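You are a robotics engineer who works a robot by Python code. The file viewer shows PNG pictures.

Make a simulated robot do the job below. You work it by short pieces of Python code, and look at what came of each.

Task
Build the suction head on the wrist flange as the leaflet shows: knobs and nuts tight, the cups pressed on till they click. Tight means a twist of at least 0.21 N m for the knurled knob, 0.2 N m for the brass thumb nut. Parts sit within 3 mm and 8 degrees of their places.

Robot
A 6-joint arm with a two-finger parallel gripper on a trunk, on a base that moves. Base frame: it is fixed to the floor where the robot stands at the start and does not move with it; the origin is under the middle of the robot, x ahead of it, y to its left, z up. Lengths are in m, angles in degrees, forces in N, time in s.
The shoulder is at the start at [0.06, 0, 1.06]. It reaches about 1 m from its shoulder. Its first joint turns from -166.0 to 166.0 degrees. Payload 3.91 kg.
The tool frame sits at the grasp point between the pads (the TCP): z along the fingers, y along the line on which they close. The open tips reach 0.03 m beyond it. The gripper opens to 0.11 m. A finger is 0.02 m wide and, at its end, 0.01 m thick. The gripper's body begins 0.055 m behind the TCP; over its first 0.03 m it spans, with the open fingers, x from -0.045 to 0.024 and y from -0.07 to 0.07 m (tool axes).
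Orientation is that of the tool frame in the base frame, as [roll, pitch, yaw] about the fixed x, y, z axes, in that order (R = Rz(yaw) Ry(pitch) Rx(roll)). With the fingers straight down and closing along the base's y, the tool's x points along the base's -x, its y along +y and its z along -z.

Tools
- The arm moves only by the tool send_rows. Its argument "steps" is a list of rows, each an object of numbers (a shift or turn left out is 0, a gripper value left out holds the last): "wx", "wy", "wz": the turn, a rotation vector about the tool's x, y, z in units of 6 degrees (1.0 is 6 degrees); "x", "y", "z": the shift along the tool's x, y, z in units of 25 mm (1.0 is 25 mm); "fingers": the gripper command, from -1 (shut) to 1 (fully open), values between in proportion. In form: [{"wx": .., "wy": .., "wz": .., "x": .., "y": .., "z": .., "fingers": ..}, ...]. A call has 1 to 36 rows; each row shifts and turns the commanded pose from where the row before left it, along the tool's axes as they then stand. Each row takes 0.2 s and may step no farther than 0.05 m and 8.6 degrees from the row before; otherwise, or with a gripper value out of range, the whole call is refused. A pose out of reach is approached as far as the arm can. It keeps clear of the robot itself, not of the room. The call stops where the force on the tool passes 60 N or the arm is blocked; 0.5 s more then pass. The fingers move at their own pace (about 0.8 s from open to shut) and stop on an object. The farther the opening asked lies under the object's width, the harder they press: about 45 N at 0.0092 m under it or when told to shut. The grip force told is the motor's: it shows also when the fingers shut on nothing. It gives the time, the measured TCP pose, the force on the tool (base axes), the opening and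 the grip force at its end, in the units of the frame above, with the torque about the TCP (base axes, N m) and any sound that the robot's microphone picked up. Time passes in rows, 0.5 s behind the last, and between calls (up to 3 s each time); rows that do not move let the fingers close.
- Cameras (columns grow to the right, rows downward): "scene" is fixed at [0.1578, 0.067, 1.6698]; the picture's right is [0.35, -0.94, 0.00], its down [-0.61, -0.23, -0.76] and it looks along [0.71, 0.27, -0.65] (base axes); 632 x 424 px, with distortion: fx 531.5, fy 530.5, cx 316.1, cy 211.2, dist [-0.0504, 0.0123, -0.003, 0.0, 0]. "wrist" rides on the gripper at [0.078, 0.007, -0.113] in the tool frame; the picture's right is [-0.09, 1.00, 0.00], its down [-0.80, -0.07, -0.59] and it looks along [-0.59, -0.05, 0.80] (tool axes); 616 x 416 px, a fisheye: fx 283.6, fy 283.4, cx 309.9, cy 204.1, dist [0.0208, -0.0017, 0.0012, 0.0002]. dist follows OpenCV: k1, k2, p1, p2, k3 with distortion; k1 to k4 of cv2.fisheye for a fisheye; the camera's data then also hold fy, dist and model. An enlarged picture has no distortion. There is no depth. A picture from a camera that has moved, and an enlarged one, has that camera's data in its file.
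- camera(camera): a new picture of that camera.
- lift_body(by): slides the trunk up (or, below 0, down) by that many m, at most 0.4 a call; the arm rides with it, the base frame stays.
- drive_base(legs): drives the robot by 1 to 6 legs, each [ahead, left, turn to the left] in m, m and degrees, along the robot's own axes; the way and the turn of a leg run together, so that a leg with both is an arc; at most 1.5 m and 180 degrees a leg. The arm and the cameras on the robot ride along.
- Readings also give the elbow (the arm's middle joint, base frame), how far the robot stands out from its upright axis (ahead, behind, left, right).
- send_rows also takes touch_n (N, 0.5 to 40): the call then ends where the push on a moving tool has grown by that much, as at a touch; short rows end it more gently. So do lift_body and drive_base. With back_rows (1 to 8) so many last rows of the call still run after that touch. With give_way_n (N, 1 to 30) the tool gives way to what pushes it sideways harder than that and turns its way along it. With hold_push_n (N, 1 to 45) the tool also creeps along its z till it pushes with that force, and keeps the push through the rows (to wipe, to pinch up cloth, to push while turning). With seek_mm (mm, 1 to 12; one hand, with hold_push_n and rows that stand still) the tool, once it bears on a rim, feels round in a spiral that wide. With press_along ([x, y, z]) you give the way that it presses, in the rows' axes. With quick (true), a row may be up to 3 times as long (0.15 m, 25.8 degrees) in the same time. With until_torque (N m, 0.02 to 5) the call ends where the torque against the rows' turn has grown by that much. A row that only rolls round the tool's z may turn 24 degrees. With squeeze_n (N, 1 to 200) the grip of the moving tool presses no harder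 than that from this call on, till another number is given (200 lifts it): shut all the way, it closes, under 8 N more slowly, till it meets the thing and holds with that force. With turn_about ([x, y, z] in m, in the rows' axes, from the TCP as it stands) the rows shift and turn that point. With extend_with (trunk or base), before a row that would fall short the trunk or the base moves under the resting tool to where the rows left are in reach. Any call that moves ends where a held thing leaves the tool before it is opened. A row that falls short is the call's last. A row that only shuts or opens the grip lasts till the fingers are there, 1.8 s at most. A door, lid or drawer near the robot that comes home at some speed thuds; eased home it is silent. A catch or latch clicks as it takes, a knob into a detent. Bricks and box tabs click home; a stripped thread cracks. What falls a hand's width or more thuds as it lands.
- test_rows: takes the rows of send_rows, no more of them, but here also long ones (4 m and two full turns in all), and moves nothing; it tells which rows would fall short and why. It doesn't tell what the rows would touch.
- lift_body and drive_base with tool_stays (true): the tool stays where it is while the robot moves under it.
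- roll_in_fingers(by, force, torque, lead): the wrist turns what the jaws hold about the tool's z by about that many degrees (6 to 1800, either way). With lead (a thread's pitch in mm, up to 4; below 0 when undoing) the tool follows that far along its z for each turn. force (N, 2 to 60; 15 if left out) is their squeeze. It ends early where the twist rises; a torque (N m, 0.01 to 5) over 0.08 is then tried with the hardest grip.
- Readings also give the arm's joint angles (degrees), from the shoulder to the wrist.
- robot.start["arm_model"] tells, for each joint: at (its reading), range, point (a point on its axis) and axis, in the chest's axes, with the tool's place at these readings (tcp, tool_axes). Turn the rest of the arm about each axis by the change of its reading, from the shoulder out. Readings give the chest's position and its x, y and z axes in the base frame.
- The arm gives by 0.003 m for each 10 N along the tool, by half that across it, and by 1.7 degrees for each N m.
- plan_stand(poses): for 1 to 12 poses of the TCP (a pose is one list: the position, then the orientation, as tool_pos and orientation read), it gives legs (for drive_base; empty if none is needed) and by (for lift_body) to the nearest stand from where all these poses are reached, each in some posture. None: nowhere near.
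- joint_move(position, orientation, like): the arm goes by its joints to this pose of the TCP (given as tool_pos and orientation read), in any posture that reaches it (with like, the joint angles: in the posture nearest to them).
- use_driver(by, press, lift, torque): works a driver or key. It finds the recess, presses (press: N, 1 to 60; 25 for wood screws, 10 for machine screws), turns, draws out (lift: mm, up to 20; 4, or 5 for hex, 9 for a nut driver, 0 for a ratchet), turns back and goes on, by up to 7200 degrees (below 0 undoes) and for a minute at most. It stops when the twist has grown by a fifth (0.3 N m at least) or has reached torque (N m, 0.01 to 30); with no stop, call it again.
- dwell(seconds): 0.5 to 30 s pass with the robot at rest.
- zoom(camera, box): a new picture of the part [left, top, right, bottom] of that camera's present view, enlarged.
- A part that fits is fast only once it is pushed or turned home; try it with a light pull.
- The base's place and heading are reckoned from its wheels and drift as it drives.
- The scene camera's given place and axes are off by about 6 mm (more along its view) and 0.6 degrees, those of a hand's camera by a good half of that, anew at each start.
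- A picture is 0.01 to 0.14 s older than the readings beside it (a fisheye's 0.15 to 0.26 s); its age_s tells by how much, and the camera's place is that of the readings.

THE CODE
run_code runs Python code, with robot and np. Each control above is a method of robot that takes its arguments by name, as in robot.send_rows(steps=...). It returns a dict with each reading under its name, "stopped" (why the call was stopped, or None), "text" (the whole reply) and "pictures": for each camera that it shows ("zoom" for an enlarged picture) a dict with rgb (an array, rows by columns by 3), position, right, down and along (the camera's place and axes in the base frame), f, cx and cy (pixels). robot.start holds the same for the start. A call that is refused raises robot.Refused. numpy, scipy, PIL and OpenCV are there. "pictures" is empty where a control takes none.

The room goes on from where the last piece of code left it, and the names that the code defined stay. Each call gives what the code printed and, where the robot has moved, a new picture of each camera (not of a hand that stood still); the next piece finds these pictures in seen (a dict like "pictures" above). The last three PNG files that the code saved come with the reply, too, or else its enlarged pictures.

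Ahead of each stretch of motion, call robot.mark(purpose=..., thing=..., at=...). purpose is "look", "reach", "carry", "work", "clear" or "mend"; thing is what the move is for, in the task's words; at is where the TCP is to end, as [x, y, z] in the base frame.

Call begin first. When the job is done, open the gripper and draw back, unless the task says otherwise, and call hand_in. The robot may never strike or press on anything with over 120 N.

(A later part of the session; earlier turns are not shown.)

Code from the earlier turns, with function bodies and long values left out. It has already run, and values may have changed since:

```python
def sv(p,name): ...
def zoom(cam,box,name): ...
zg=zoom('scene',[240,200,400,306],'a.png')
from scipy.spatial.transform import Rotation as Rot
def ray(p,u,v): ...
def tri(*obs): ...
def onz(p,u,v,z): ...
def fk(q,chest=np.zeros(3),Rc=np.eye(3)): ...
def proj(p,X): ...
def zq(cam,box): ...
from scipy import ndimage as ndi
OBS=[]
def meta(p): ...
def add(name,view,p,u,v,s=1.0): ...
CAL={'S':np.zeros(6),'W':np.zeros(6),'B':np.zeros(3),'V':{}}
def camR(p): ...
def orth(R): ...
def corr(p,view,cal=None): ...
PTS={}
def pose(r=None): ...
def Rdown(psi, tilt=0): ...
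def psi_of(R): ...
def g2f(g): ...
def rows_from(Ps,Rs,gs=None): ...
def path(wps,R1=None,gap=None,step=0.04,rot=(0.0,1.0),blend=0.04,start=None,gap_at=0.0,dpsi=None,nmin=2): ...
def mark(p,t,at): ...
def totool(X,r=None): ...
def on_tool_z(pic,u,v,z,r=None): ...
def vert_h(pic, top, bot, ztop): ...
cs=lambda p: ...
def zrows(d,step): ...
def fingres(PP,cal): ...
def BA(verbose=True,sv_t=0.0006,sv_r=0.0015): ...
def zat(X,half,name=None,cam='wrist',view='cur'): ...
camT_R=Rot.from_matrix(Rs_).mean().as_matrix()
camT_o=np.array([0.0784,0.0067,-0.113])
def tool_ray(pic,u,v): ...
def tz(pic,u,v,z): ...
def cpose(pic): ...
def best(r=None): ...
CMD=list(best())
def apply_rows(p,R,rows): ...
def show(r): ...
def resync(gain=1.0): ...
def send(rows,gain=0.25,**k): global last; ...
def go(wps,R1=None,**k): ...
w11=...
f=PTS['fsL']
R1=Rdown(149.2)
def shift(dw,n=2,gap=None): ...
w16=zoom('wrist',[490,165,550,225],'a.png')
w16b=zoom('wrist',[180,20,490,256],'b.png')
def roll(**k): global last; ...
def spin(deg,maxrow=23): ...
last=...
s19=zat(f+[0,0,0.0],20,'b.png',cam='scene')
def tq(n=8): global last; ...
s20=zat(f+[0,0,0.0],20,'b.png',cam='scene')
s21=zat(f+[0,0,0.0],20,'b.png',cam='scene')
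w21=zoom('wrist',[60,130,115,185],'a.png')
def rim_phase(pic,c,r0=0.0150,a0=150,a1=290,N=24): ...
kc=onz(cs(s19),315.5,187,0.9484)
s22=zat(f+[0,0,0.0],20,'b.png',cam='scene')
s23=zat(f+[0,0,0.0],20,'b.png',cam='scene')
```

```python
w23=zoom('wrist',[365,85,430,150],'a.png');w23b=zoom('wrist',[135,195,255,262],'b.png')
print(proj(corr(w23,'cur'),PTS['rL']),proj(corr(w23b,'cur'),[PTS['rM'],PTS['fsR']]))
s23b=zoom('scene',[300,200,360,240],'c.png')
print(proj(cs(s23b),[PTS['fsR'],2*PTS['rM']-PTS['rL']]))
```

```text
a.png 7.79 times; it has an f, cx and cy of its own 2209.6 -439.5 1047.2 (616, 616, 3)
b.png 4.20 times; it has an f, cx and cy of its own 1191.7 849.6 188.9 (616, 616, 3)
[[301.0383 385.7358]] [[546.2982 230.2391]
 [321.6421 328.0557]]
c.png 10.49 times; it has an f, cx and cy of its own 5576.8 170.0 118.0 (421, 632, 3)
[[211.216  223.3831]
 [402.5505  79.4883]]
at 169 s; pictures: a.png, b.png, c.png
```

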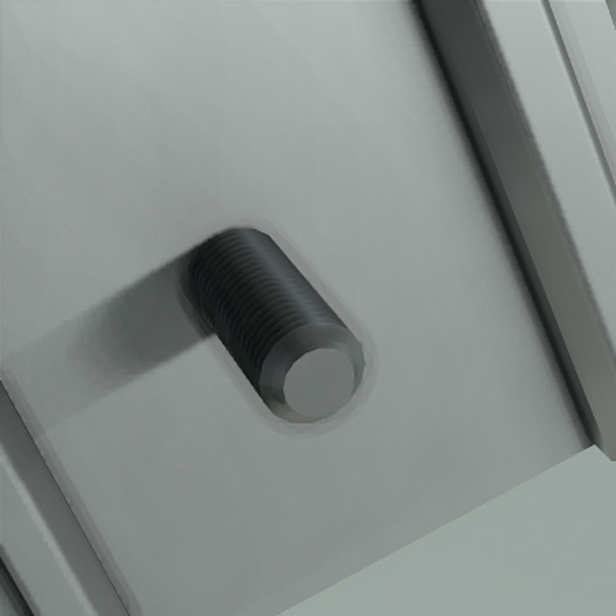

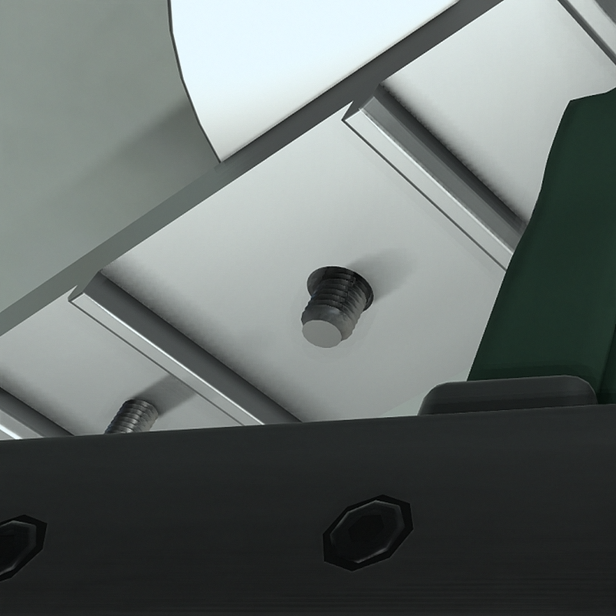

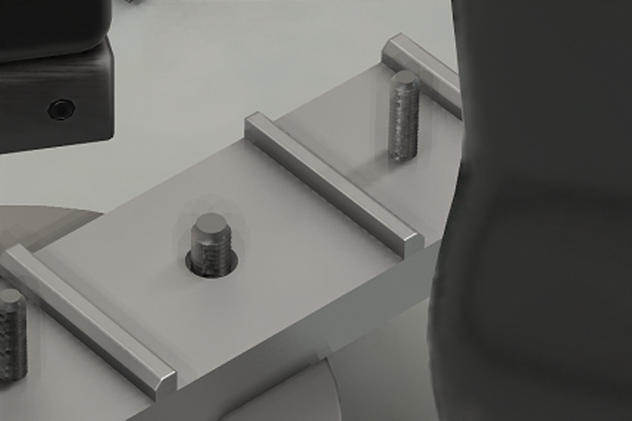

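```python
add('rL','W23',w23,319,382.5,1.5);add('fsR','W23',w23b,322,333.5,1.2);add('fsR','S',s23b,210.5,223,1);add('rM','S',s23b,9,296,1.5);add('rR','S',s23b,404,77.5,1)
add('rL','S',s23,92,293.5,1);add('rM','S',s23,525,53,1)
add('knob2','W16',w16,330,339,1.5);add('scr1','W16',w16b,268,180,1);add('scr4','W16',w16b,516,318.5,1);add('rL','W16',w16b,106,353,1);add('fsR','W16',w16b,461.5,480,1)
add('nut2','W21',w21,316,371.5,1.5)
OBS[:]=[o for o in OBS if not(o[0] in('knob2','nut2') and o[1]=='W1')]
BA(verbose=['fsL','fsR','rM','rL','knob2','nut2'])
print(onz(cs(s23b),404,77.5,0.9540))
k=PTS['knob2'];print(onz(cs(zg),457,38,0.8755))
```

```text
S [ 0.0003 -0.0026  0.0147 -0.0039  0.0044  0.0004] 
W [-0.0009 -0.0013  0.0098 -0.0019 -0.0019 -0.0018] sd [0.0003 0.0006 0.0008 0.0014 0.0013 0.0016] 
B [-0.0049 -0.0008 -0.0199] rms 0.46994462609328885 priors [-0.6 -0.1 -0.2 -0.3 -0.7  0.  -0. ]
W4 [ 0.1  0.4  0.3  0.6 -0.1 -0.2]
W5 [ 0.5 -0.1  0.1  0.1 -0.2 -0.7]
W7 [ 0.  -0.6  0.1 -0.7 -0.2  0.3]
W8 [-1.1  0.2 -0.1  0.   0.8  0.4]
fsL [0.8469 0.3854 0.9424] sd [0.4 0.3 1. ]
fsR [0.9324 0.3341 0.9427] sd [0.4 0.4 0.9]
knob2 [1.0703 0.2935 0.8753] sd [1.  0.7 1.3]
nut2 [0.9932 0.209  0.875 ] sd [1.5 0.7 1.7]
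rM [0.8885 0.3593 0.954 ] sd [0.3 0.3 0.9]
rL [0.8029 0.4103 0.9543] sd [0.3 0.3 0.9]
[0.9739 0.308  0.954 ]
[1.0696 0.2934 0.8755]
at 169 s; pictures: none, as the robot has not moved
```

```python
resync(0.7);p=CMD[0].copy()
mark('clear','knurled knob',p+[0,0,0.04])
send([dict(fingers=g2f(0.042)),dict()],gain=0.3,squeeze_n=200)
tgt=np.array([k[0],k[1],0.913])
mark('reach','knurled knob',[k[0],k[1],0.898])
go([[p[0],p[1],1.02],[k[0],k[1],1.02],tgt],Rdown(125),gap=0.05,gap_at=0.3,blend=0.045,rot=(0.07,0.92),step=0.035);print(tgt)
w24=zat(k,55,'a.png');print(proj(corr(w24,'cur'),k))
```

```text
t 170.4 p [0.847  0.3856 0.9731] psi 30.81 z [-0.0013  0.    ] F [0.1, 0.5, 0.0] T [0.03, -0.01, 0.03] gap 0.0417 0.0 j [-6.1, 22.4, 0.0, 114.9, 0.1, 42.7, 35.7]
   > mean force: [-0.12, 0.69, 0.66]
   > joints allow a turn about the tool's z of: [130.0, -210.0]
   err mm [-0.1 -0.8  0.3]
t 174.6 p [1.0695 0.293  0.9138] psi 124.67 z [ 0.0004 -0.002 ] F [0.5, -0.2, -0.1] T [0.01, -0.04, -0.02] gap 0.0496 0.1 j [28.4, 40.2, 0.0, 97.8, -0.2, 42.0, -92.4]
   > joints allow a turn about the tool's z of: [260.0, -80.0]
   err mm [-0.8 -0.5  0.8]
[1.0703 0.2935 0.913 ]
[[304.8712 322.5442]]
at 175 s; pictures: scene, wrist, a.png
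```

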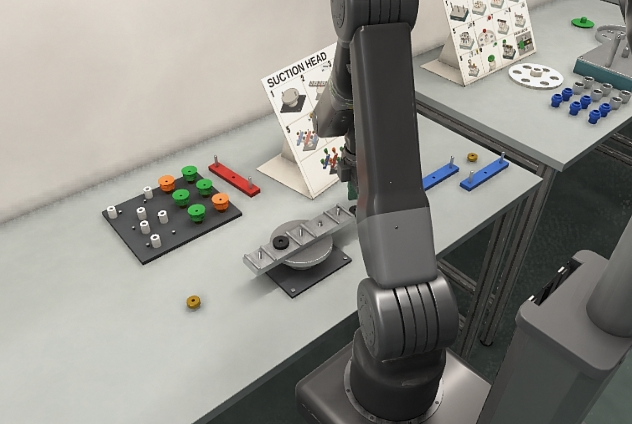

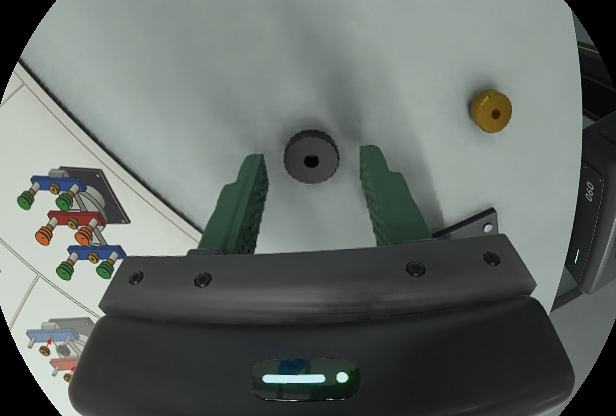

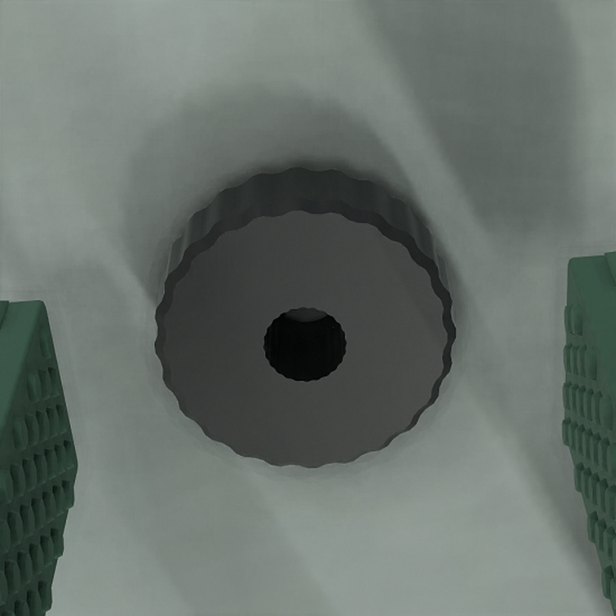

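```python
print('old inhand',tz(w11,309,329,0.0225))
zt=best()[0][2]-0.8755
e=tz(w24,305,344,zt);print(e,np.linalg.norm(tz(w24,155,338,zt+.001)-tz(w24,456,335,zt+.001)))
w24b=zoom('wrist',[460,80,525,145],'b.png')
d=CMD[1]@np.array([e[0]-0.0003,e[1],0]);tgt=np.array([CMD[0][0]+0.7*d[0],CMD[0][1]+0.7*d[1],0.8975])
go([tgt],Rdown(125),nmin=4)
w25=zat(k,55,'a.png')
```

```text
old inhand [-0.0016  0.0001  0.0225]
[-0.0016 -0.0009  0.0383] 0.032031913256170726
b.png 5.16 times; it has an f, cx and cy of its own 1462.1 -863.1 904.6 (616, 616, 3)
t 175.8 p [1.0692 0.2947 0.8979] psi 124.68 z [ 0.0004 -0.0019] F [0.5, -0.2, 0.5] T [-0.02, 0.03, 0.03] gap 0.0496 0.0 j [28.2, 42.2, 0.0, 98.2, -0.2, 39.6, -92.2]
   > joints allow a turn about the tool's z of: [260.0, -80.0]
   err mm [-0.6 -0.1  0.4]
at 176 s; pictures: scene, wrist, b.png, a.png
```

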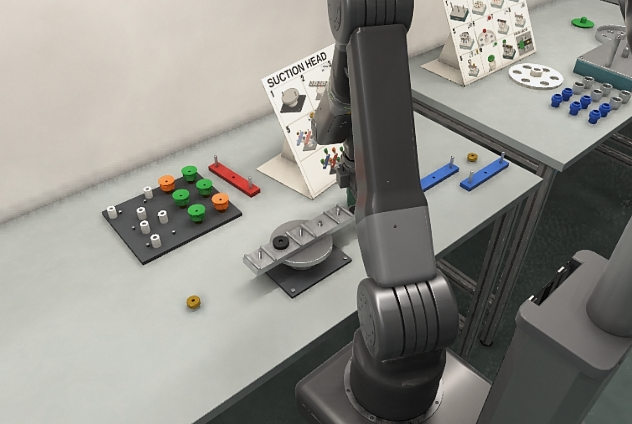

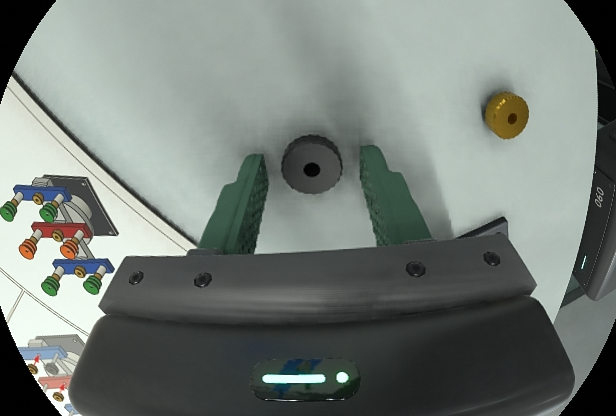

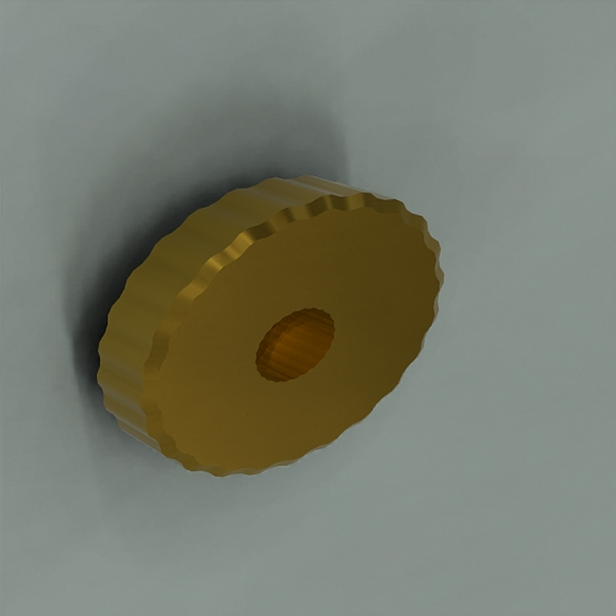

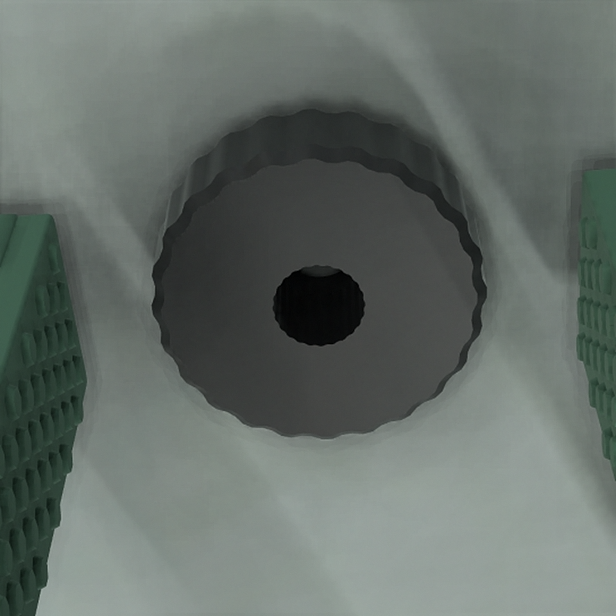

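```python
zt=best()[0][2]-0.8755
e=tz(w25,319,305.5,zt);print(e,np.linalg.norm(tz(w25,152,300,zt+.001)-tz(w25,487,297,zt+.001)))
add('knob2','W24',w24,305,344,1);add('knob2','W25',w25,319,305.5,1);add('nut2','W24',w24b,295.5,344.5,1)
assert abs(e[0])<0.0015
send([dict(fingers=-1)],gain=0.1)
assert 0.028<last['finger_gap']<0.033
p=CMD[0].copy();f=PTS['fsR'].copy();R1=Rdown(200)
tgt=np.array([f[0],f[1],0.9425+0.006+0.0375])-R1@np.array([e[0],0,0])
mark('carry','knurled knob',tgt)
go([[p[0],p[1],1.015],[tgt[0],tgt[1],1.015],tgt+[0,0,0.008],tgt],R1,blend=0.04,rot=(0.1,0.9),step=0.028);print(tgt)
w26=zoom('wrist',[170,40,460,256],'a.png')
s26=zat(f+[0,0,0.01],24,'b.png',cam='scene')
print(proj(corr(w26,'cur'),[PTS[n] for n in('rM','fsL','scr3','scr4')]+[[0.9739,0.308,0.954]]),proj(cs(s26),[f,f+[0,0,0.021]]))
```

```text
[ 0.0018 -0.0004  0.0224] 0.03201015848042118
Traceback (most recent call last):
  File "code63", line 4, in <module>
    assert abs(e[0])<0.0015
           ^^^^^^^^^^^^^^^^
AssertionError
at 176 s; pictures: none, as the robot has not moved
```

```python
send([dict(x=0.0005/0.025),dict(),dict(fingers=-1)],gain=0.1)
w25b=zat(k,55,'a.png')
```

```text
t 177.4 p [1.0694 0.2947 0.8981] psi 124.98 z [ 0.0011 -0.0014] F [-0.9, 0.1, 0.2] T [0.0, -0.01, 0.01] gap 0.03 44.8 j [28.3, 42.2, 0.0, 98.0, -0.2, 39.8, -92.6]
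   > mean force: [-0.07, 0.28, 0.31]
   > joints allow a turn about the tool's z of: [260.0, -80.0]
   err mm [-0.6  0.4  0.6]
at 177 s; pictures: scene, wrist, a.png
```

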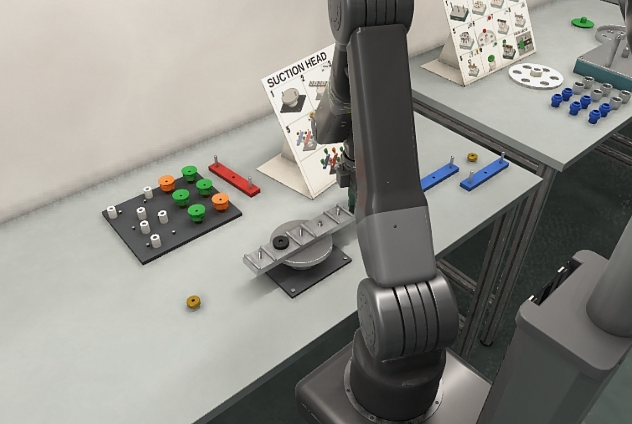

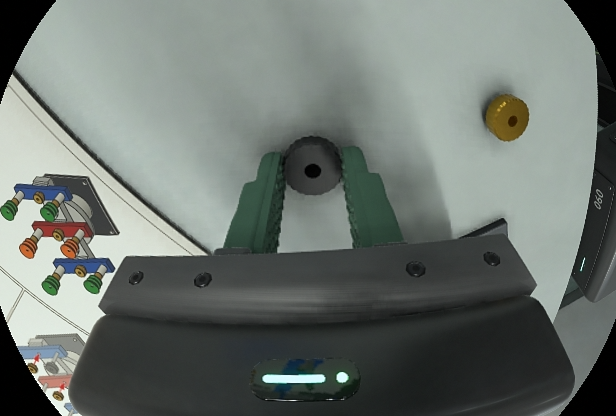

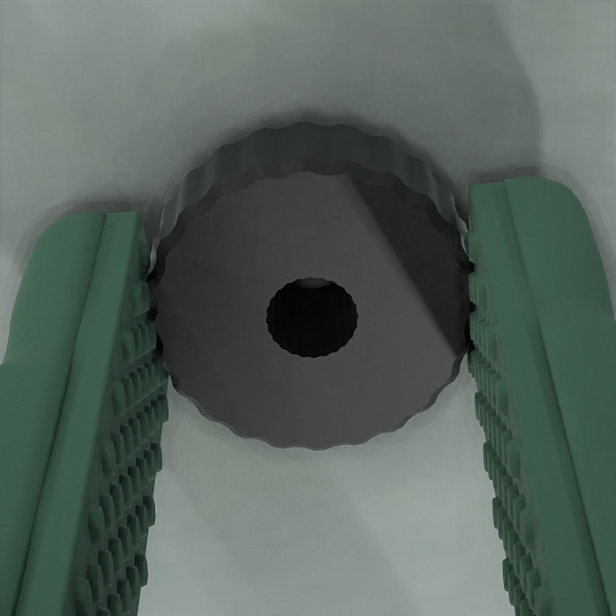

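```python
zt=best()[0][2]-0.8755
e=tz(w25b,312,317.5,zt);print(e,zt)
p=CMD[0].copy();f=PTS['fsR'].copy();R1=Rdown(200)
tgt=np.array([f[0],f[1],0.9425+0.005+0.0375])-R1@np.array([e[0],0,0])
mark('carry','knurled knob',tgt)
go([[p[0],p[1],1.015],[tgt[0],tgt[1],1.015],tgt],R1,blend=0.04,rot=(0.1,0.9),step=0.028);print(tgt)
w26=zoom('wrist',[170,40,460,256],'a.png')
s26=zat(f+[0,0,0.01],24,'b.png',cam='scene')
print(proj(corr(w26,'cur'),[PTS[n] for n in('rM','fsL','scr3','scr4')]+[[0.9739,0.308,0.954]]),proj(cs(s26),[f,f+[0,0,0.020]]))
```

```text
[ 0.0008 -0.      0.0226] 0.022643957403823967
t 180.4 p [0.9304 0.3332 0.9866] psi -160.06 z [ 0.0045 -0.0037] F [0.1, 0.9, 0.4] T [-0.02, 0.02, 0.01] gap 0.03 45.1 j [10.6, 22.4, 0.0, 111.4, -0.4, 46.1, -149.8]
   > joints allow a turn about the tool's z of: [320.0, -20.0]
   err mm [-1.2 -0.6  1.6]
[0.9316 0.3338 0.985 ]
a.png 1.71 times; it has an f, cx and cy of its own 486.0 294.7 434.1 (616, 616, 3)
[[199.6811 448.3861]
 [127.285  494.2215]
 [409.6636 330.986 ]
 [226.7496 127.7955]
 [431.9586 248.3017]] [[315.4982 238.7389]
 [316.1352 173.7163]]
at 180 s; pictures: scene, wrist, a.png, b.png
```

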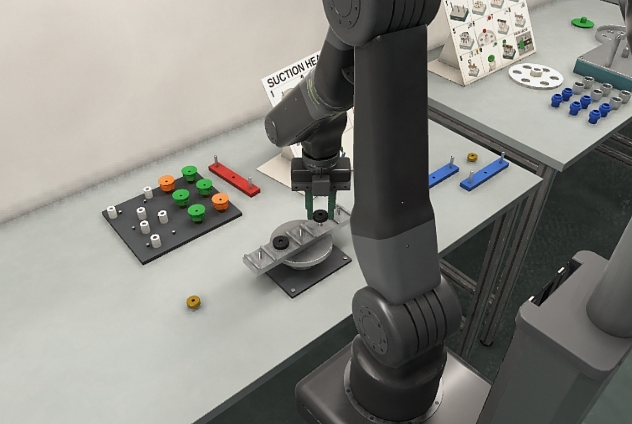

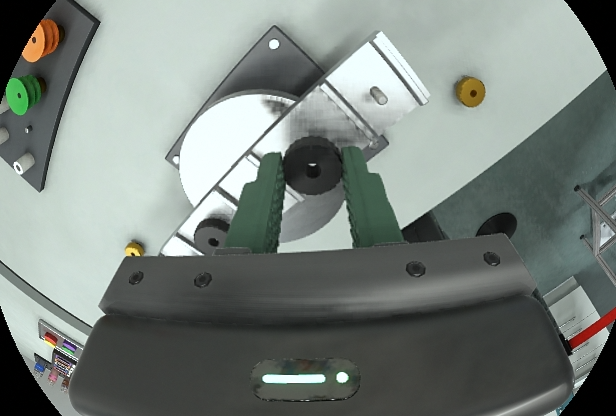

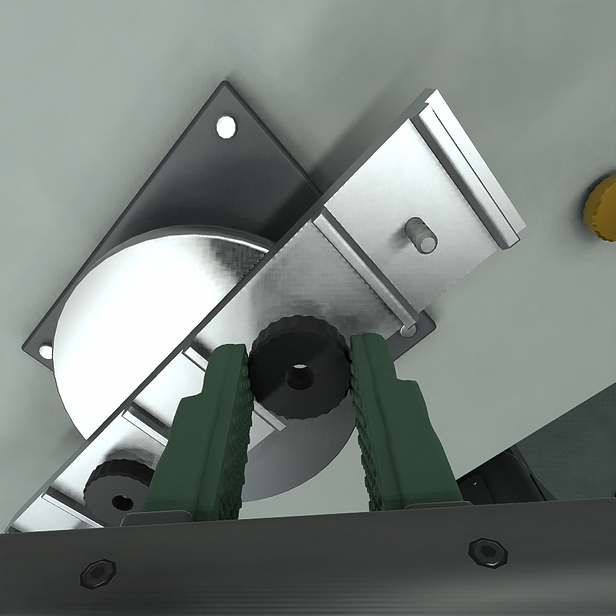

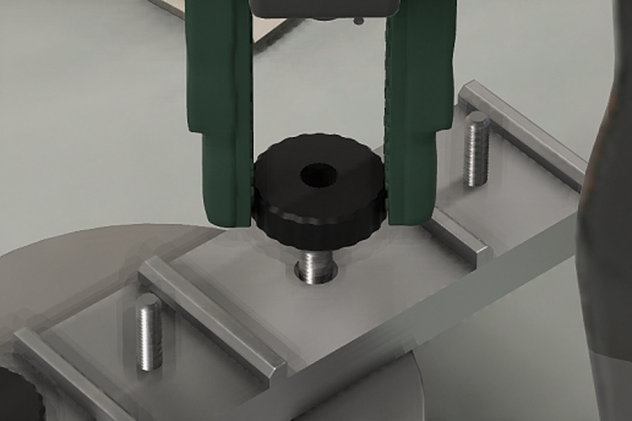

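```python
add('rR','W26',w26,427.5,245.3,0.8);add('scr4','W26',w26,226,127,1);add('scr1','W26',w26,46,352.5,1.5)
add('k26','W26',w26,299.5,376.7,0.7);add('k26','S',s26,319,174.5,1);add('rR','S',s26,476.5,117.5,1);add('rM','S',s26,147,299,1)
BA(verbose=['fsR','k26','rR','rM','rL','nut2'])
print(PTS['fsR']-PTS['k26'],CMD[0])
```

```text
S [ 0.0008 -0.0025  0.0154 -0.0042  0.0041  0.0006] 
W [-0.0008 -0.0013  0.01   -0.0015 -0.0021 -0.0018] sd [0.0003 0.0006 0.0008 0.0014 0.0012 0.0014] 
B [-0.0046 -0.0005 -0.0196] rms 0.4641020136542448 priors [-0.6 -0.1 -0.2 -0.3 -0.7  0.  -0. ]
W4 [ 0.1  0.4  0.3  0.5 -0.1 -0.2]
W5 [ 0.4  0.   0.1 -0.  -0.2 -0.7]
W7 [ 0.  -0.5  0.1 -0.7 -0.2  0.2]
W8 [-1.1  0.1 -0.1 -0.1  0.8  0.5]
fsR [0.9323 0.3342 0.9425] sd [0.3 0.3 0.9]
nut2 [0.9927 0.2091 0.8751] sd [0.6 0.5 1. ]
rM [0.8884 0.3594 0.9539] sd [0.3 0.3 0.9]
rL [0.8029 0.4103 0.9542] sd [0.3 0.3 0.9]
rR [0.9741 0.3084 0.9533] sd [0.5 0.4 1. ]
k26 [0.931  0.3332 0.9636] sd [0.4 0.4 1. ]
[ 0.0013  0.001  -0.0211] [0.9313 0.3337 0.9854]
at 180 s; pictures: none, as the robot has not moved
```

```python
pa=best()[0]
send(shift([0.0011,0.0009,-0.003],2)+zrows(0.008,0.001),touch_n=4);print(best()[0]-pa)
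s27=zat(f+[0,0,0.01],24,'b.png',cam='scene')
print(proj(cs(s27),[f+[0,0,best()[0][2]-0.9866+0.0211]]))
```

```text
t 182.7 p [0.9311 0.3344 0.9769] psi -160.11 z [ 0.0045 -0.0037] F [1.4, -1.1, -1.2] T [-0.06, 0.0, -0.01] gap 0.03 45.1 j [10.5, 23.7, 0.0, 111.7, -0.4, 44.5, -149.6]
   > joints allow a turn about the tool's z of: [320.0, -20.0]
   > stopped in row 9: the force on the tool changed by as much as was asked; the commanded pose now lies on the row's line, as far along as the tool got
   resync [-0.0014 -0.0001  0.0024]
[ 0.0006  0.0012 -0.0098]
[[316.6936 209.9871]]
at 183 s; pictures: scene, wrist, b.png
```

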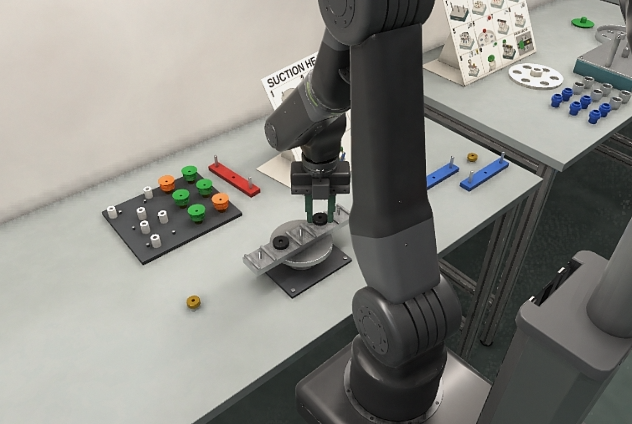

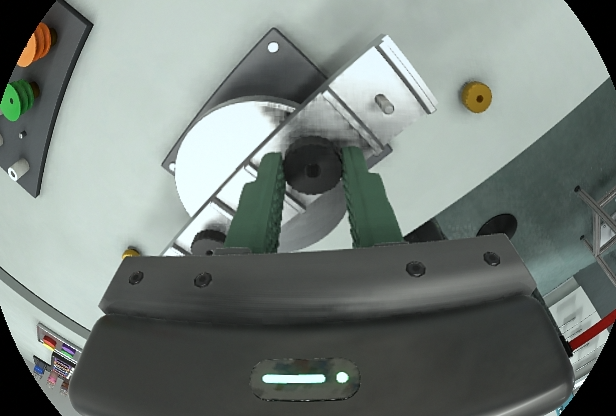

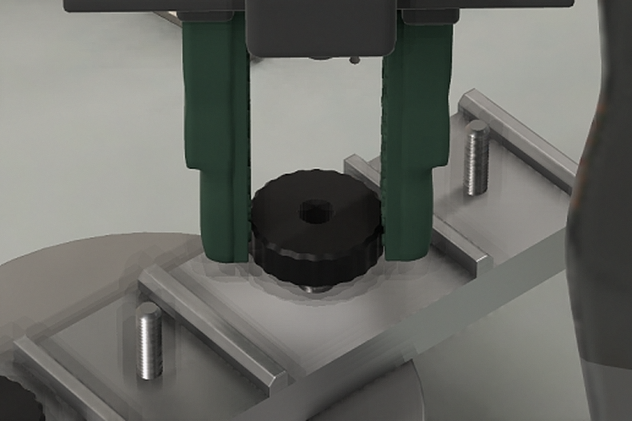

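```python
pa=best()[0];axis_cmd=np.array([0.9324,0.3346])
mark('work','knurled knob',[0.9324,0.3342,0.972])
def stroke(deg):
    n=int(np.ceil((abs(deg)-24)/23.5));s=np.sign(deg)
    return [dict(wz=s*2)]+[dict(wz=s*(abs(deg)-24)/n/6) for _ in range(n)]+[dict(wz=s*2)]
send([dict(),dict()]+stroke(312),hold_push_n=4,until_torque=0.2,squeeze_n=26);print(best()[0]-pa)
s28=zat(f+[0,0,0.01],24,'b.png',cam='scene')
```

```text
t 186.8 p [0.9315 0.335  0.976 ] psi -111.54 z [ 0.0001 -0.005 ] F [0.2, 0.5, 3.4] T [-0.02, 0.06, 0.02] gap 0.0301 28.3 j [10.7, 24.0, 0.0, 111.6, -0.3, 44.6, 161.5]
   > joints allow a turn about the tool's z of: [10.0, -330.0]
   resync [ 0.0004  0.0006 -0.0009]
[ 0.0004  0.0006 -0.0009]
at 187 s; pictures: scene, wrist, b.png
```

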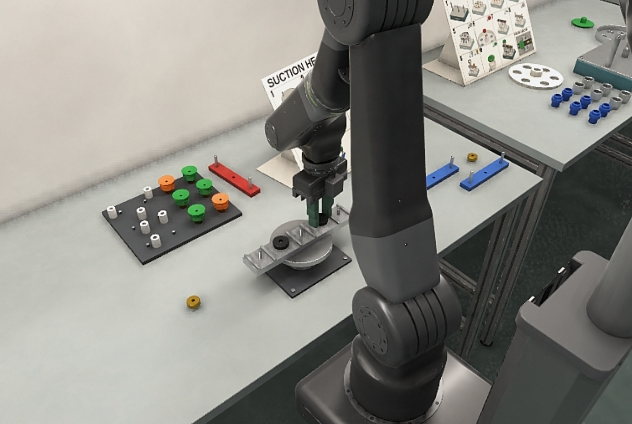

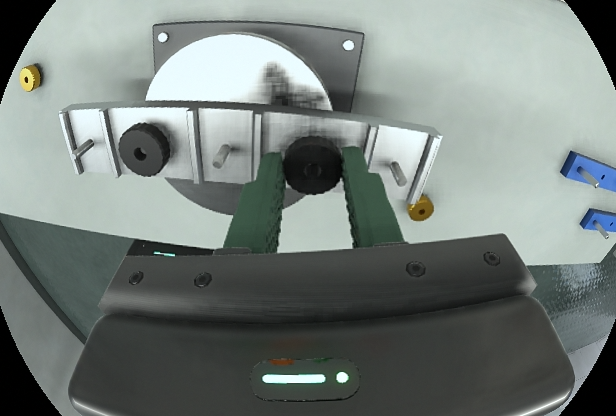

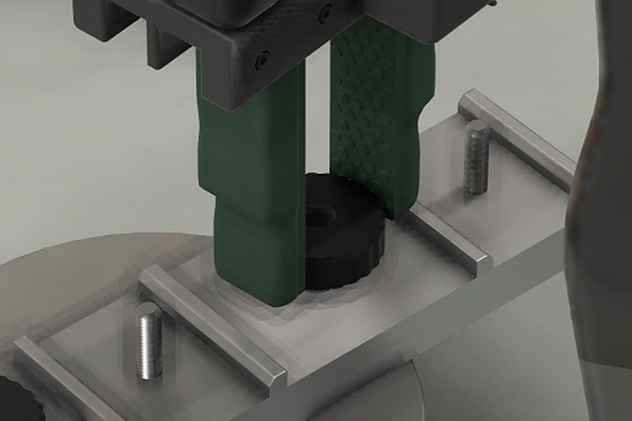

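```python
def quiet(rows,**k):
    global last
    last=robot.send_rows(steps=rows,**k);CMD[0],CMD[1]=apply_rows(CMD[0],CMD[1],rows)
    known=('t:','tool_pos','orientation','wrist_force','ft_torque','finger_gap','finger_force','joint angles','elbow','trunk travel','robot x','stands out','chest ','joints allow','mean force')
    ex=[l for l in last['text'].split('\n') if not l.startswith(known)]
    print('t',last['t'],best()[0],'F',last['wrist_force'],'Tz',last['ft_torque'][2],'gap',last['finger_gap'],'j7',last['joint angles'][6],ex)
    if last['stopped']: resync(1.0)
    return last
def cycle(deg,gap_open,dz=0,thr=0.15):
    back=stroke(-deg)
    pre=[dict(fingers=g2f(gap_open))]+([dict(z=dz/0.025)] if abs(dz)>1e-5 else [])
    quiet(pre+back+[dict(fingers=-1)])
    quiet(stroke(deg),until_torque=thr)
    return last['stopped']
for i in range(3):
    if cycle(322,0.038,dz=(0 if i==0 else 0.0005)): break
s29=zat(f+[0,0,0.0],20,'b.png',cam='scene');print(proj(cs(s29),[f+[0,0,0.0067]]))
```

```text
t 191.8 [0.9311 0.3336 0.9737] F [-2.2, -0.8, 0.4] Tz 0.02 gap 0.0306 j7 -160.3 []
t 195.6 [0.9311 0.3326 0.9727] F [-1.1, -0.3, -3.8] Tz 0.01 gap 0.0306 j7 161.6 []
t 201.8 [0.9316 0.3341 0.9753] F [-0.1, 2.3, -0.3] Tz 0.02 gap 0.0309 j7 -160.3 []
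t 205.3 [0.9316 0.3342 0.974 ] F [-2.1, -1.6, -0.4] Tz 0.01 gap 0.0308 j7 162.0 []
t 210.7 [0.9312 0.3348 0.9742] F [1.0, -0.4, 1.7] Tz 0.02 gap 0.0309 j7 -160.0 []
t 214.3 [0.9318 0.3347 0.9727] F [2.3, -3.8, -0.4] Tz 0.01 gap 0.0308 j7 162.2 []
[[316.6781 186.1584]]
at 214 s; pictures: scene, wrist, b.png
```

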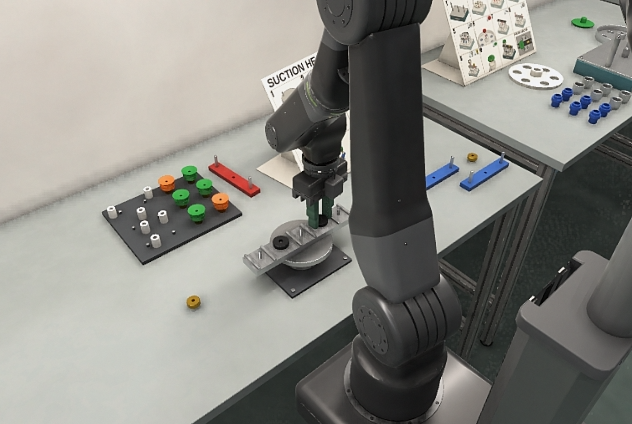

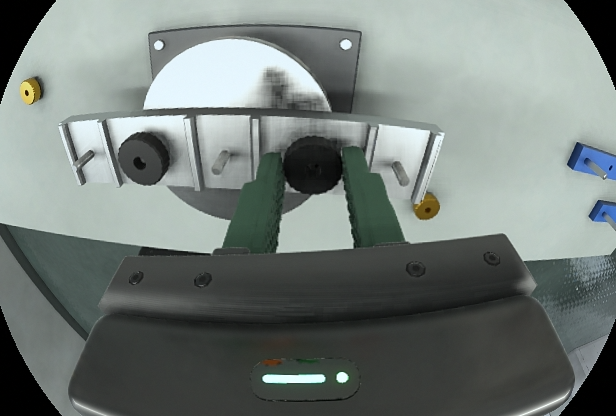

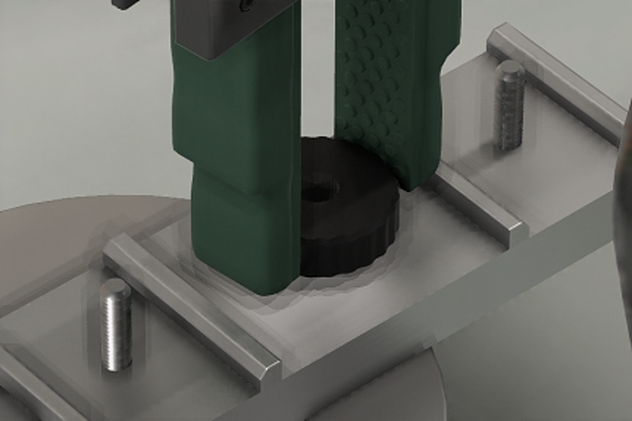

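```python
quiet([dict(fingers=g2f(0.038))]+stroke(-190)+[dict(fingers=-1)])
quiet([dict(wz=1.5) for _ in range(21)],until_torque=0.2)
tq(5)
s30=zat(f+[0,0,0.0],20,'b.png',cam='scene')
```

```text
t 218.6 [0.9316 0.3342 0.974 ] F [1.1, -0.4, 1.5] Tz 0.0 gap 0.0307 j7 -28.4 []
t 223.1 [0.932  0.3347 0.9742] F [-0.1, -1.1, -0.4] Tz -0.1 gap 0.0304 j7 141.9 ['stopped in row 20: the torque grew by the amount asked; the commanded pose is now the measured one']
Tz [-0.11, -0.12, 0.09, 0.01, -0.02] mean -0.030 j7 141.64 F [ 0.854 -1.096  0.026] grip 25.3 0.0304
at 226 s; pictures: scene, wrist, b.png
```

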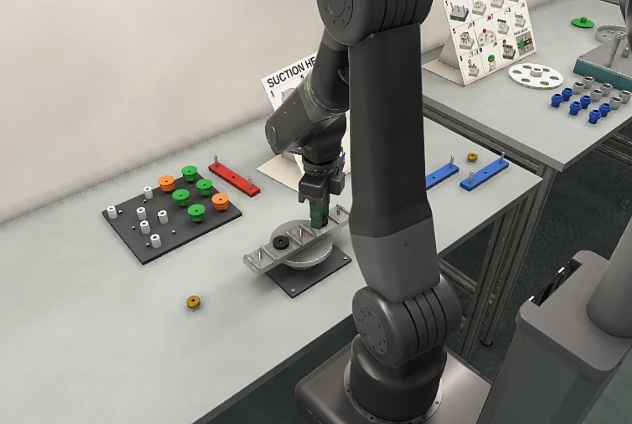

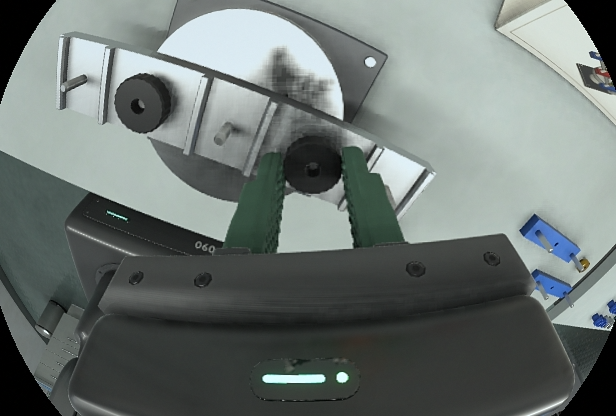

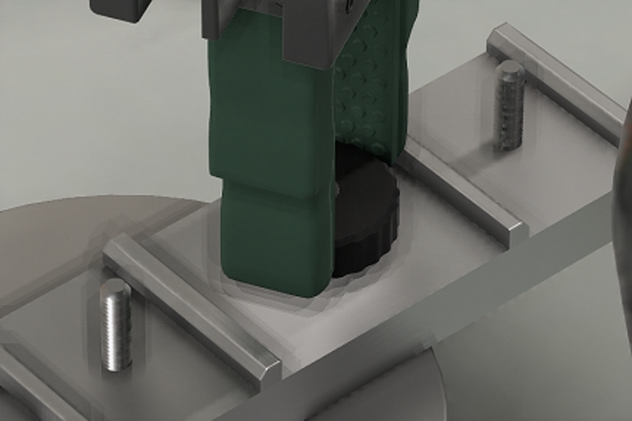

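```python
def toolpic(pic):
    q=dict(pic);R=camT_R@Rot.from_rotvec(CAL['W'][3:]).as_matrix()
    q['position']=camT_o+camT_R@CAL['W'][:3];q['right'],q['down'],q['along']=R.T;return q
wa=zq('wrist',[270,125,355,210]);sv(wa,'a.png')
kc2=np.array([f[0],f[1],f[2]+0.0056])
ph=lambda s:rim_phase(cs(s),kc2,r0=0.0156,a0=235,a1=345,N=22)
quiet([dict(wz=2/6) for _ in range(5)]);tq(5)
s31=zat(f+[0,0,0.0],20,'b.png',cam='scene');wb=zq('wrist',[270,125,355,210]);sv(wb,'c.png');print(ph(s30),ph(s31))
```

```text
t 227.0 [0.9325 0.335  0.9743] F [1.3, -0.5, 0.5] Tz 0.34 gap 0.0307 j7 150.7 []
Tz [0.25, 0.31, 0.18, 0.06, 0.23] mean 0.206 j7 151.14 F [ 1.854 -0.51   1.244] grip 26.5 0.0307
(1.06, 469.9) (-8.01, 413.4)
at 230 s; pictures: scene, wrist, a.png, b.png, c.png
```

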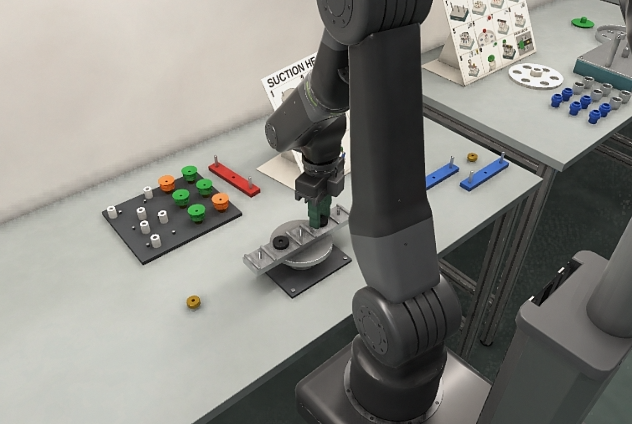

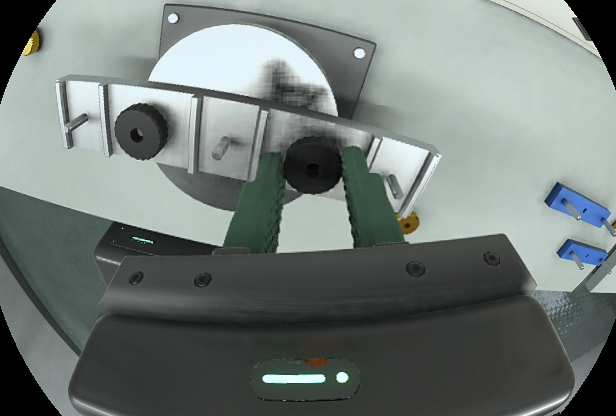

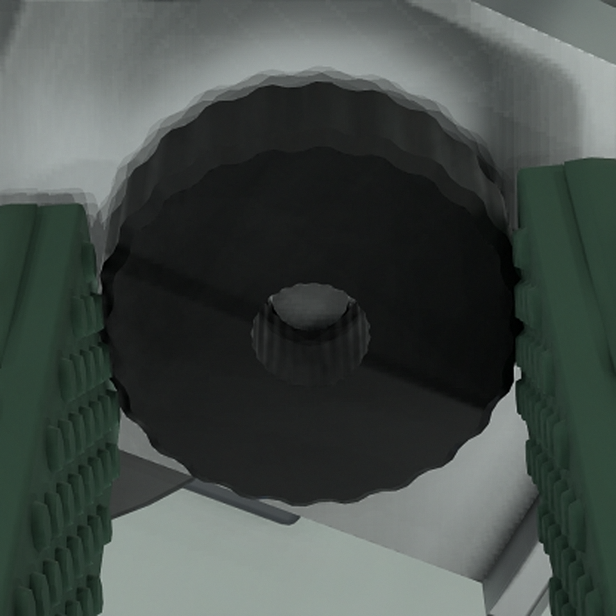

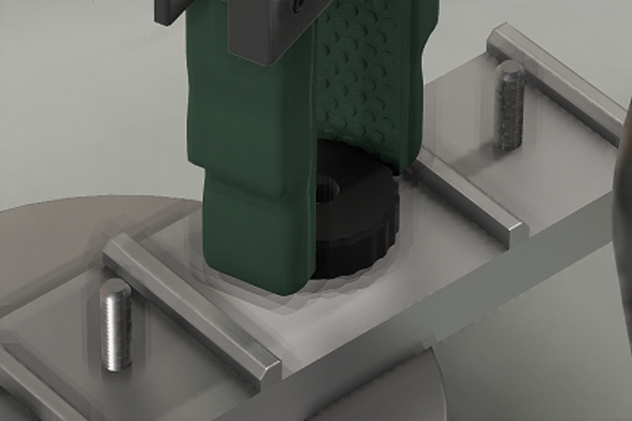

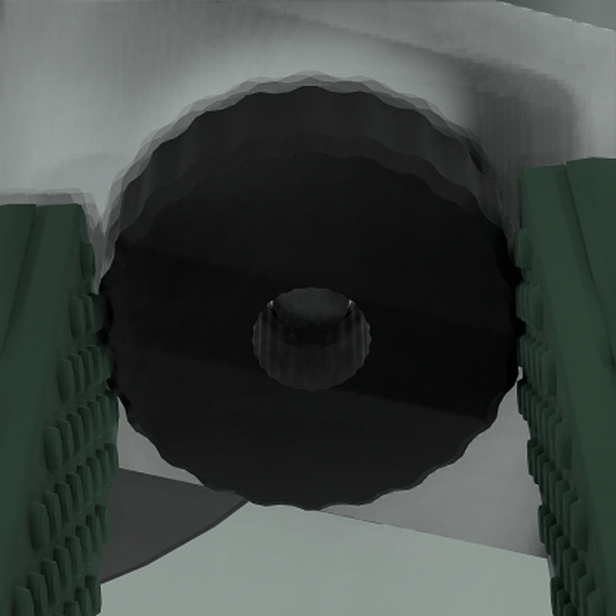

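```python
quiet([dict(wz=2/6) for _ in range(5)]);tq(5)
s32=zat(f+[0,0,0.0],20,'b.png',cam='scene');print(ph(s31),ph(s32))
w32=zoom('wrist',[50,60,440,215],'a.png')
w32b=zoom('wrist',[535,150,616,275],'c.png')
print(proj(corr(w32,'cur'),[PTS[n] for n in('rL','rM','rR','scr1','scr4')]))
```

```text
t 230.9 [0.9315 0.3353 0.9739] F [3.9, -0.3, 0.1] Tz 0.28 gap 0.0309 j7 161.6 []
Tz [0.24, 0.23, -0.11, 0.1, -0.15] mean 0.062 j7 161.78 F [ 4.098  0.204 -0.062] grip 27.0 0.0308
(-8.01, 413.4) (-5.39, 150.9)
a.png 1.10 times; it has an f, cx and cy of its own 310.8 448.0 423.9 (616, 616, 3)
c.png 2.61 times; it has an f, cx and cy of its own 739.7 -737.8 268.8 (616, 616, 3)
[[110.4749 377.8206]
 [338.9744 390.7746]
 [554.5231 402.5345]
 [240.0024 210.5742]
 [490.5431 231.183 ]]
at 233 s; pictures: scene, wrist, b.png, a.png, c.png
```

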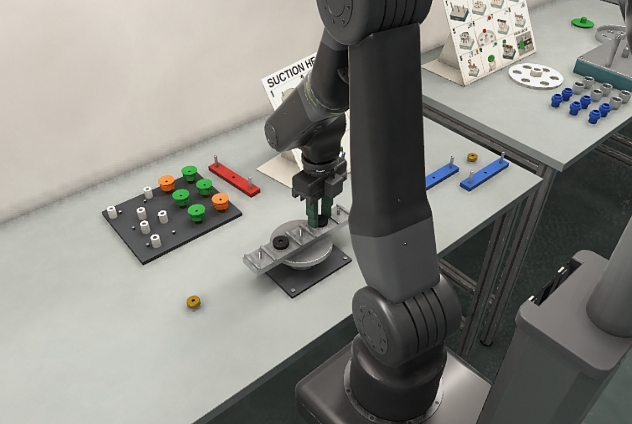

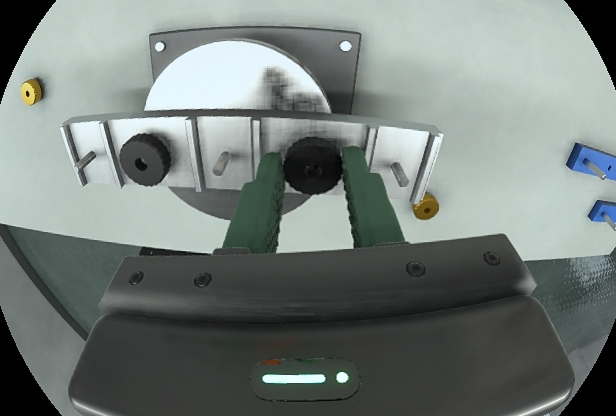

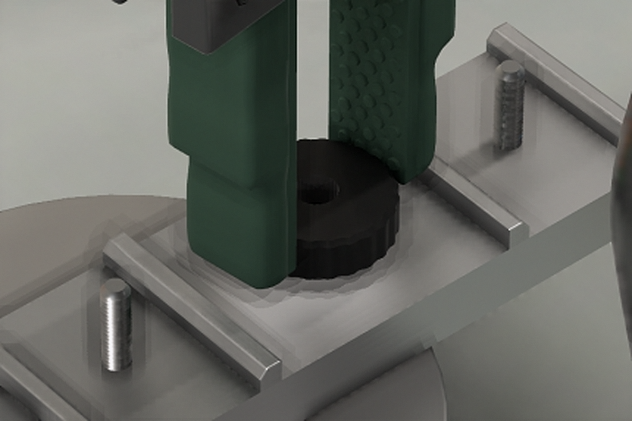

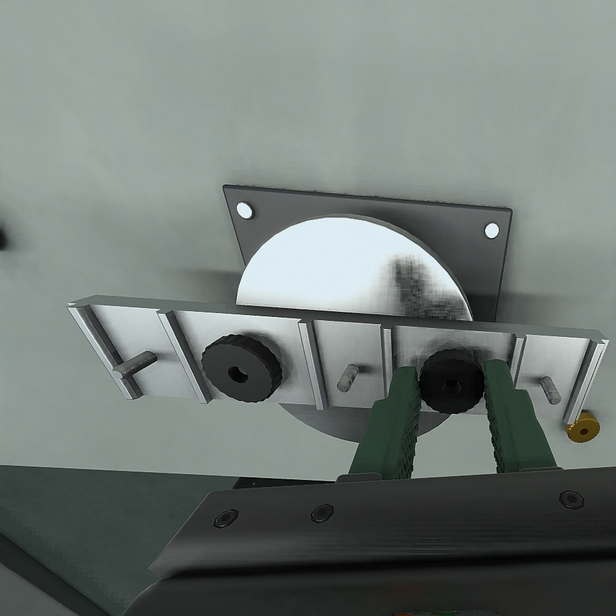

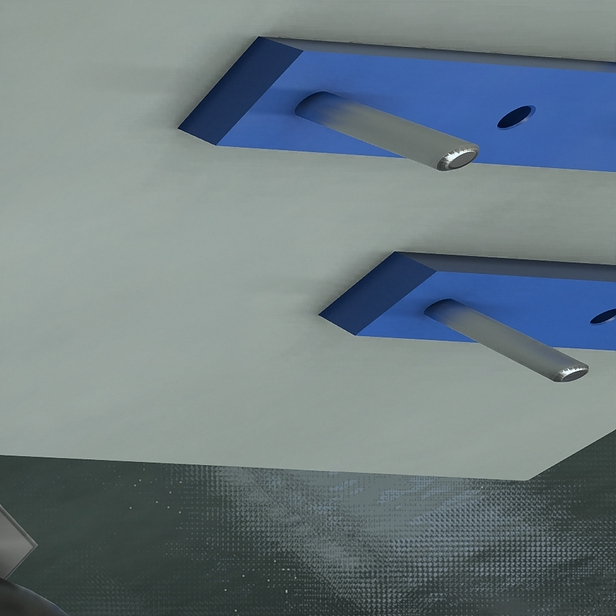

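```python
wc=zq('wrist',[270,125,355,210]);sv(wc,'c.png')
def rim_r(pic,c,r0,a0,a1,n=300,dr=0.0015):
    a=np.radians(np.linspace(a0,a1,n));rr=np.linspace(r0-dr,r0+dr,61)
    g=ndi.gaussian_filter(pic['rgb'].astype(float).mean(2),0.8)
    X=np.stack([c[0]+np.outer(np.cos(a),rr).ravel(),c[1]+np.outer(np.sin(a),rr).ravel(),np.full(n*61,c[2])],1);uv=proj(pic,X)
    P=ndi.map_coordinates(g,[uv[:,1],uv[:,0]],order=1).reshape(n,61)
    G=np.abs(np.gradient(P,axis=1))**3;return a,(G*rr).sum(1)/G.sum(1)
def phase(pic,c,r0,a0,a1,N):
    a,r_=rim_r(pic,c,r0,a0,a1);r_=r_-np.polyval(np.polyfit(a,r_,2),a);w=np.hanning(len(a))
    z=(w*r_*np.exp(-1j*N*a)).sum()/w.sum()*2;return round(float(-np.degrees(np.angle(z))/N),2),round(float(abs(z))*1000,3)
for w_,uv in((wa,(311,334.5)),(wb,(311.5,338.5)),(wc,None)):
    c=tz(w_,*(uv or (311.5,338.5)),0.0255);c[2]=0.0262
    print([ (N,phase(toolpic(w_),c,0.0157,135,225,N)) for N in(20,22,24)])
for s_ in(s29,s30,s31,s32):
    print([(N,phase(cs(s_),np.array([f[0],f[1],f[2]-0.0035]),0.0157,205,285,N)) for N in (20,22,24)])
```

```text
[(20, (-8.82, 0.192)), (22, (-7.34, 0.27)), (24, (-6.4, 0.281))]
[(20, (5.54, 0.131)), (22, (5.46, 0.189)), (24, (5.07, 0.184))]
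[(20, (-8.3, 0.13)), (22, (-6.76, 0.203)), (24, (-5.95, 0.248))]
[(20, (6.45, 0.156)), (22, (-4.48, 0.186)), (24, (1.49, 0.174))]
[(20, (-5.56, 0.216)), (22, (0.51, 0.247)), (24, (5.73, 0.224))]
[(20, (5.05, 0.113)), (22, (-5.54, 0.161)), (24, (0.5, 0.175))]
[(20, (4.43, 0.124)), (22, (-6.13, 0.166)), (24, (-0.03, 0.173))]
at 233 s; pictures: c.png
```

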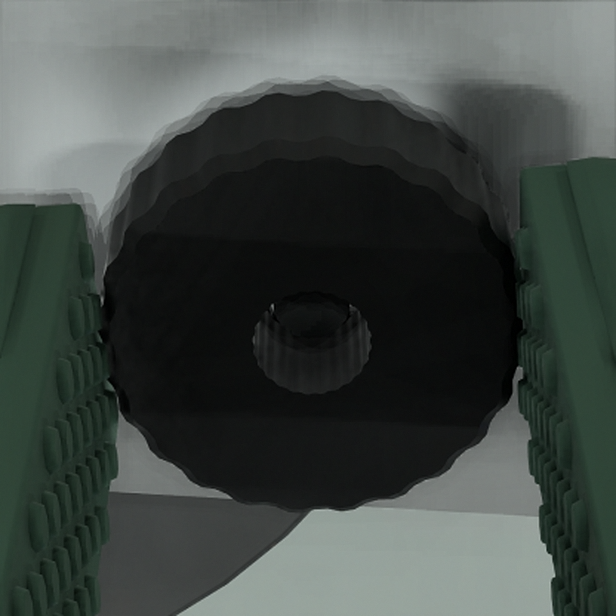

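```python
quiet([dict(fingers=-1)]+[dict(wz=1/6) for _ in range(4)],squeeze_n=200);tq(3)
s33=zat(f+[0,0,0.0],20,cam='scene')
print([phase(cs(s_),np.array([f[0],f[1],f[2]-0.0035]),0.0157,205,285,24) for s_ in (s32,s33)])
sb=zoom('scene',[440,140,520,200],'a.png')
sr=zoom('scene',[200,150,270,202],'c.png')
```

```text
t 234.7 [0.9322 0.3348 0.9739] F [-0.6, 3.8, 1.9] Tz 0.25 gap 0.0303 j7 164.8 []
Tz [0.28, 0.19, -0.11] mean 0.120 j7 165.23 F [0.1033 2.7167 1.5767] grip 43.6 0.0303
[(-0.03, 0.173), (-0.34, 0.167)]
a.png 6.97 times; it has an f, cx and cy of its own 3702.3 -832.2 498.5 (421, 632, 3)
c.png 8.08 times; it has an f, cx and cy of its own 4292.6 972.0 495.2 (421, 632, 3)
at 236 s; pictures: scene, wrist, a.png, c.png
```

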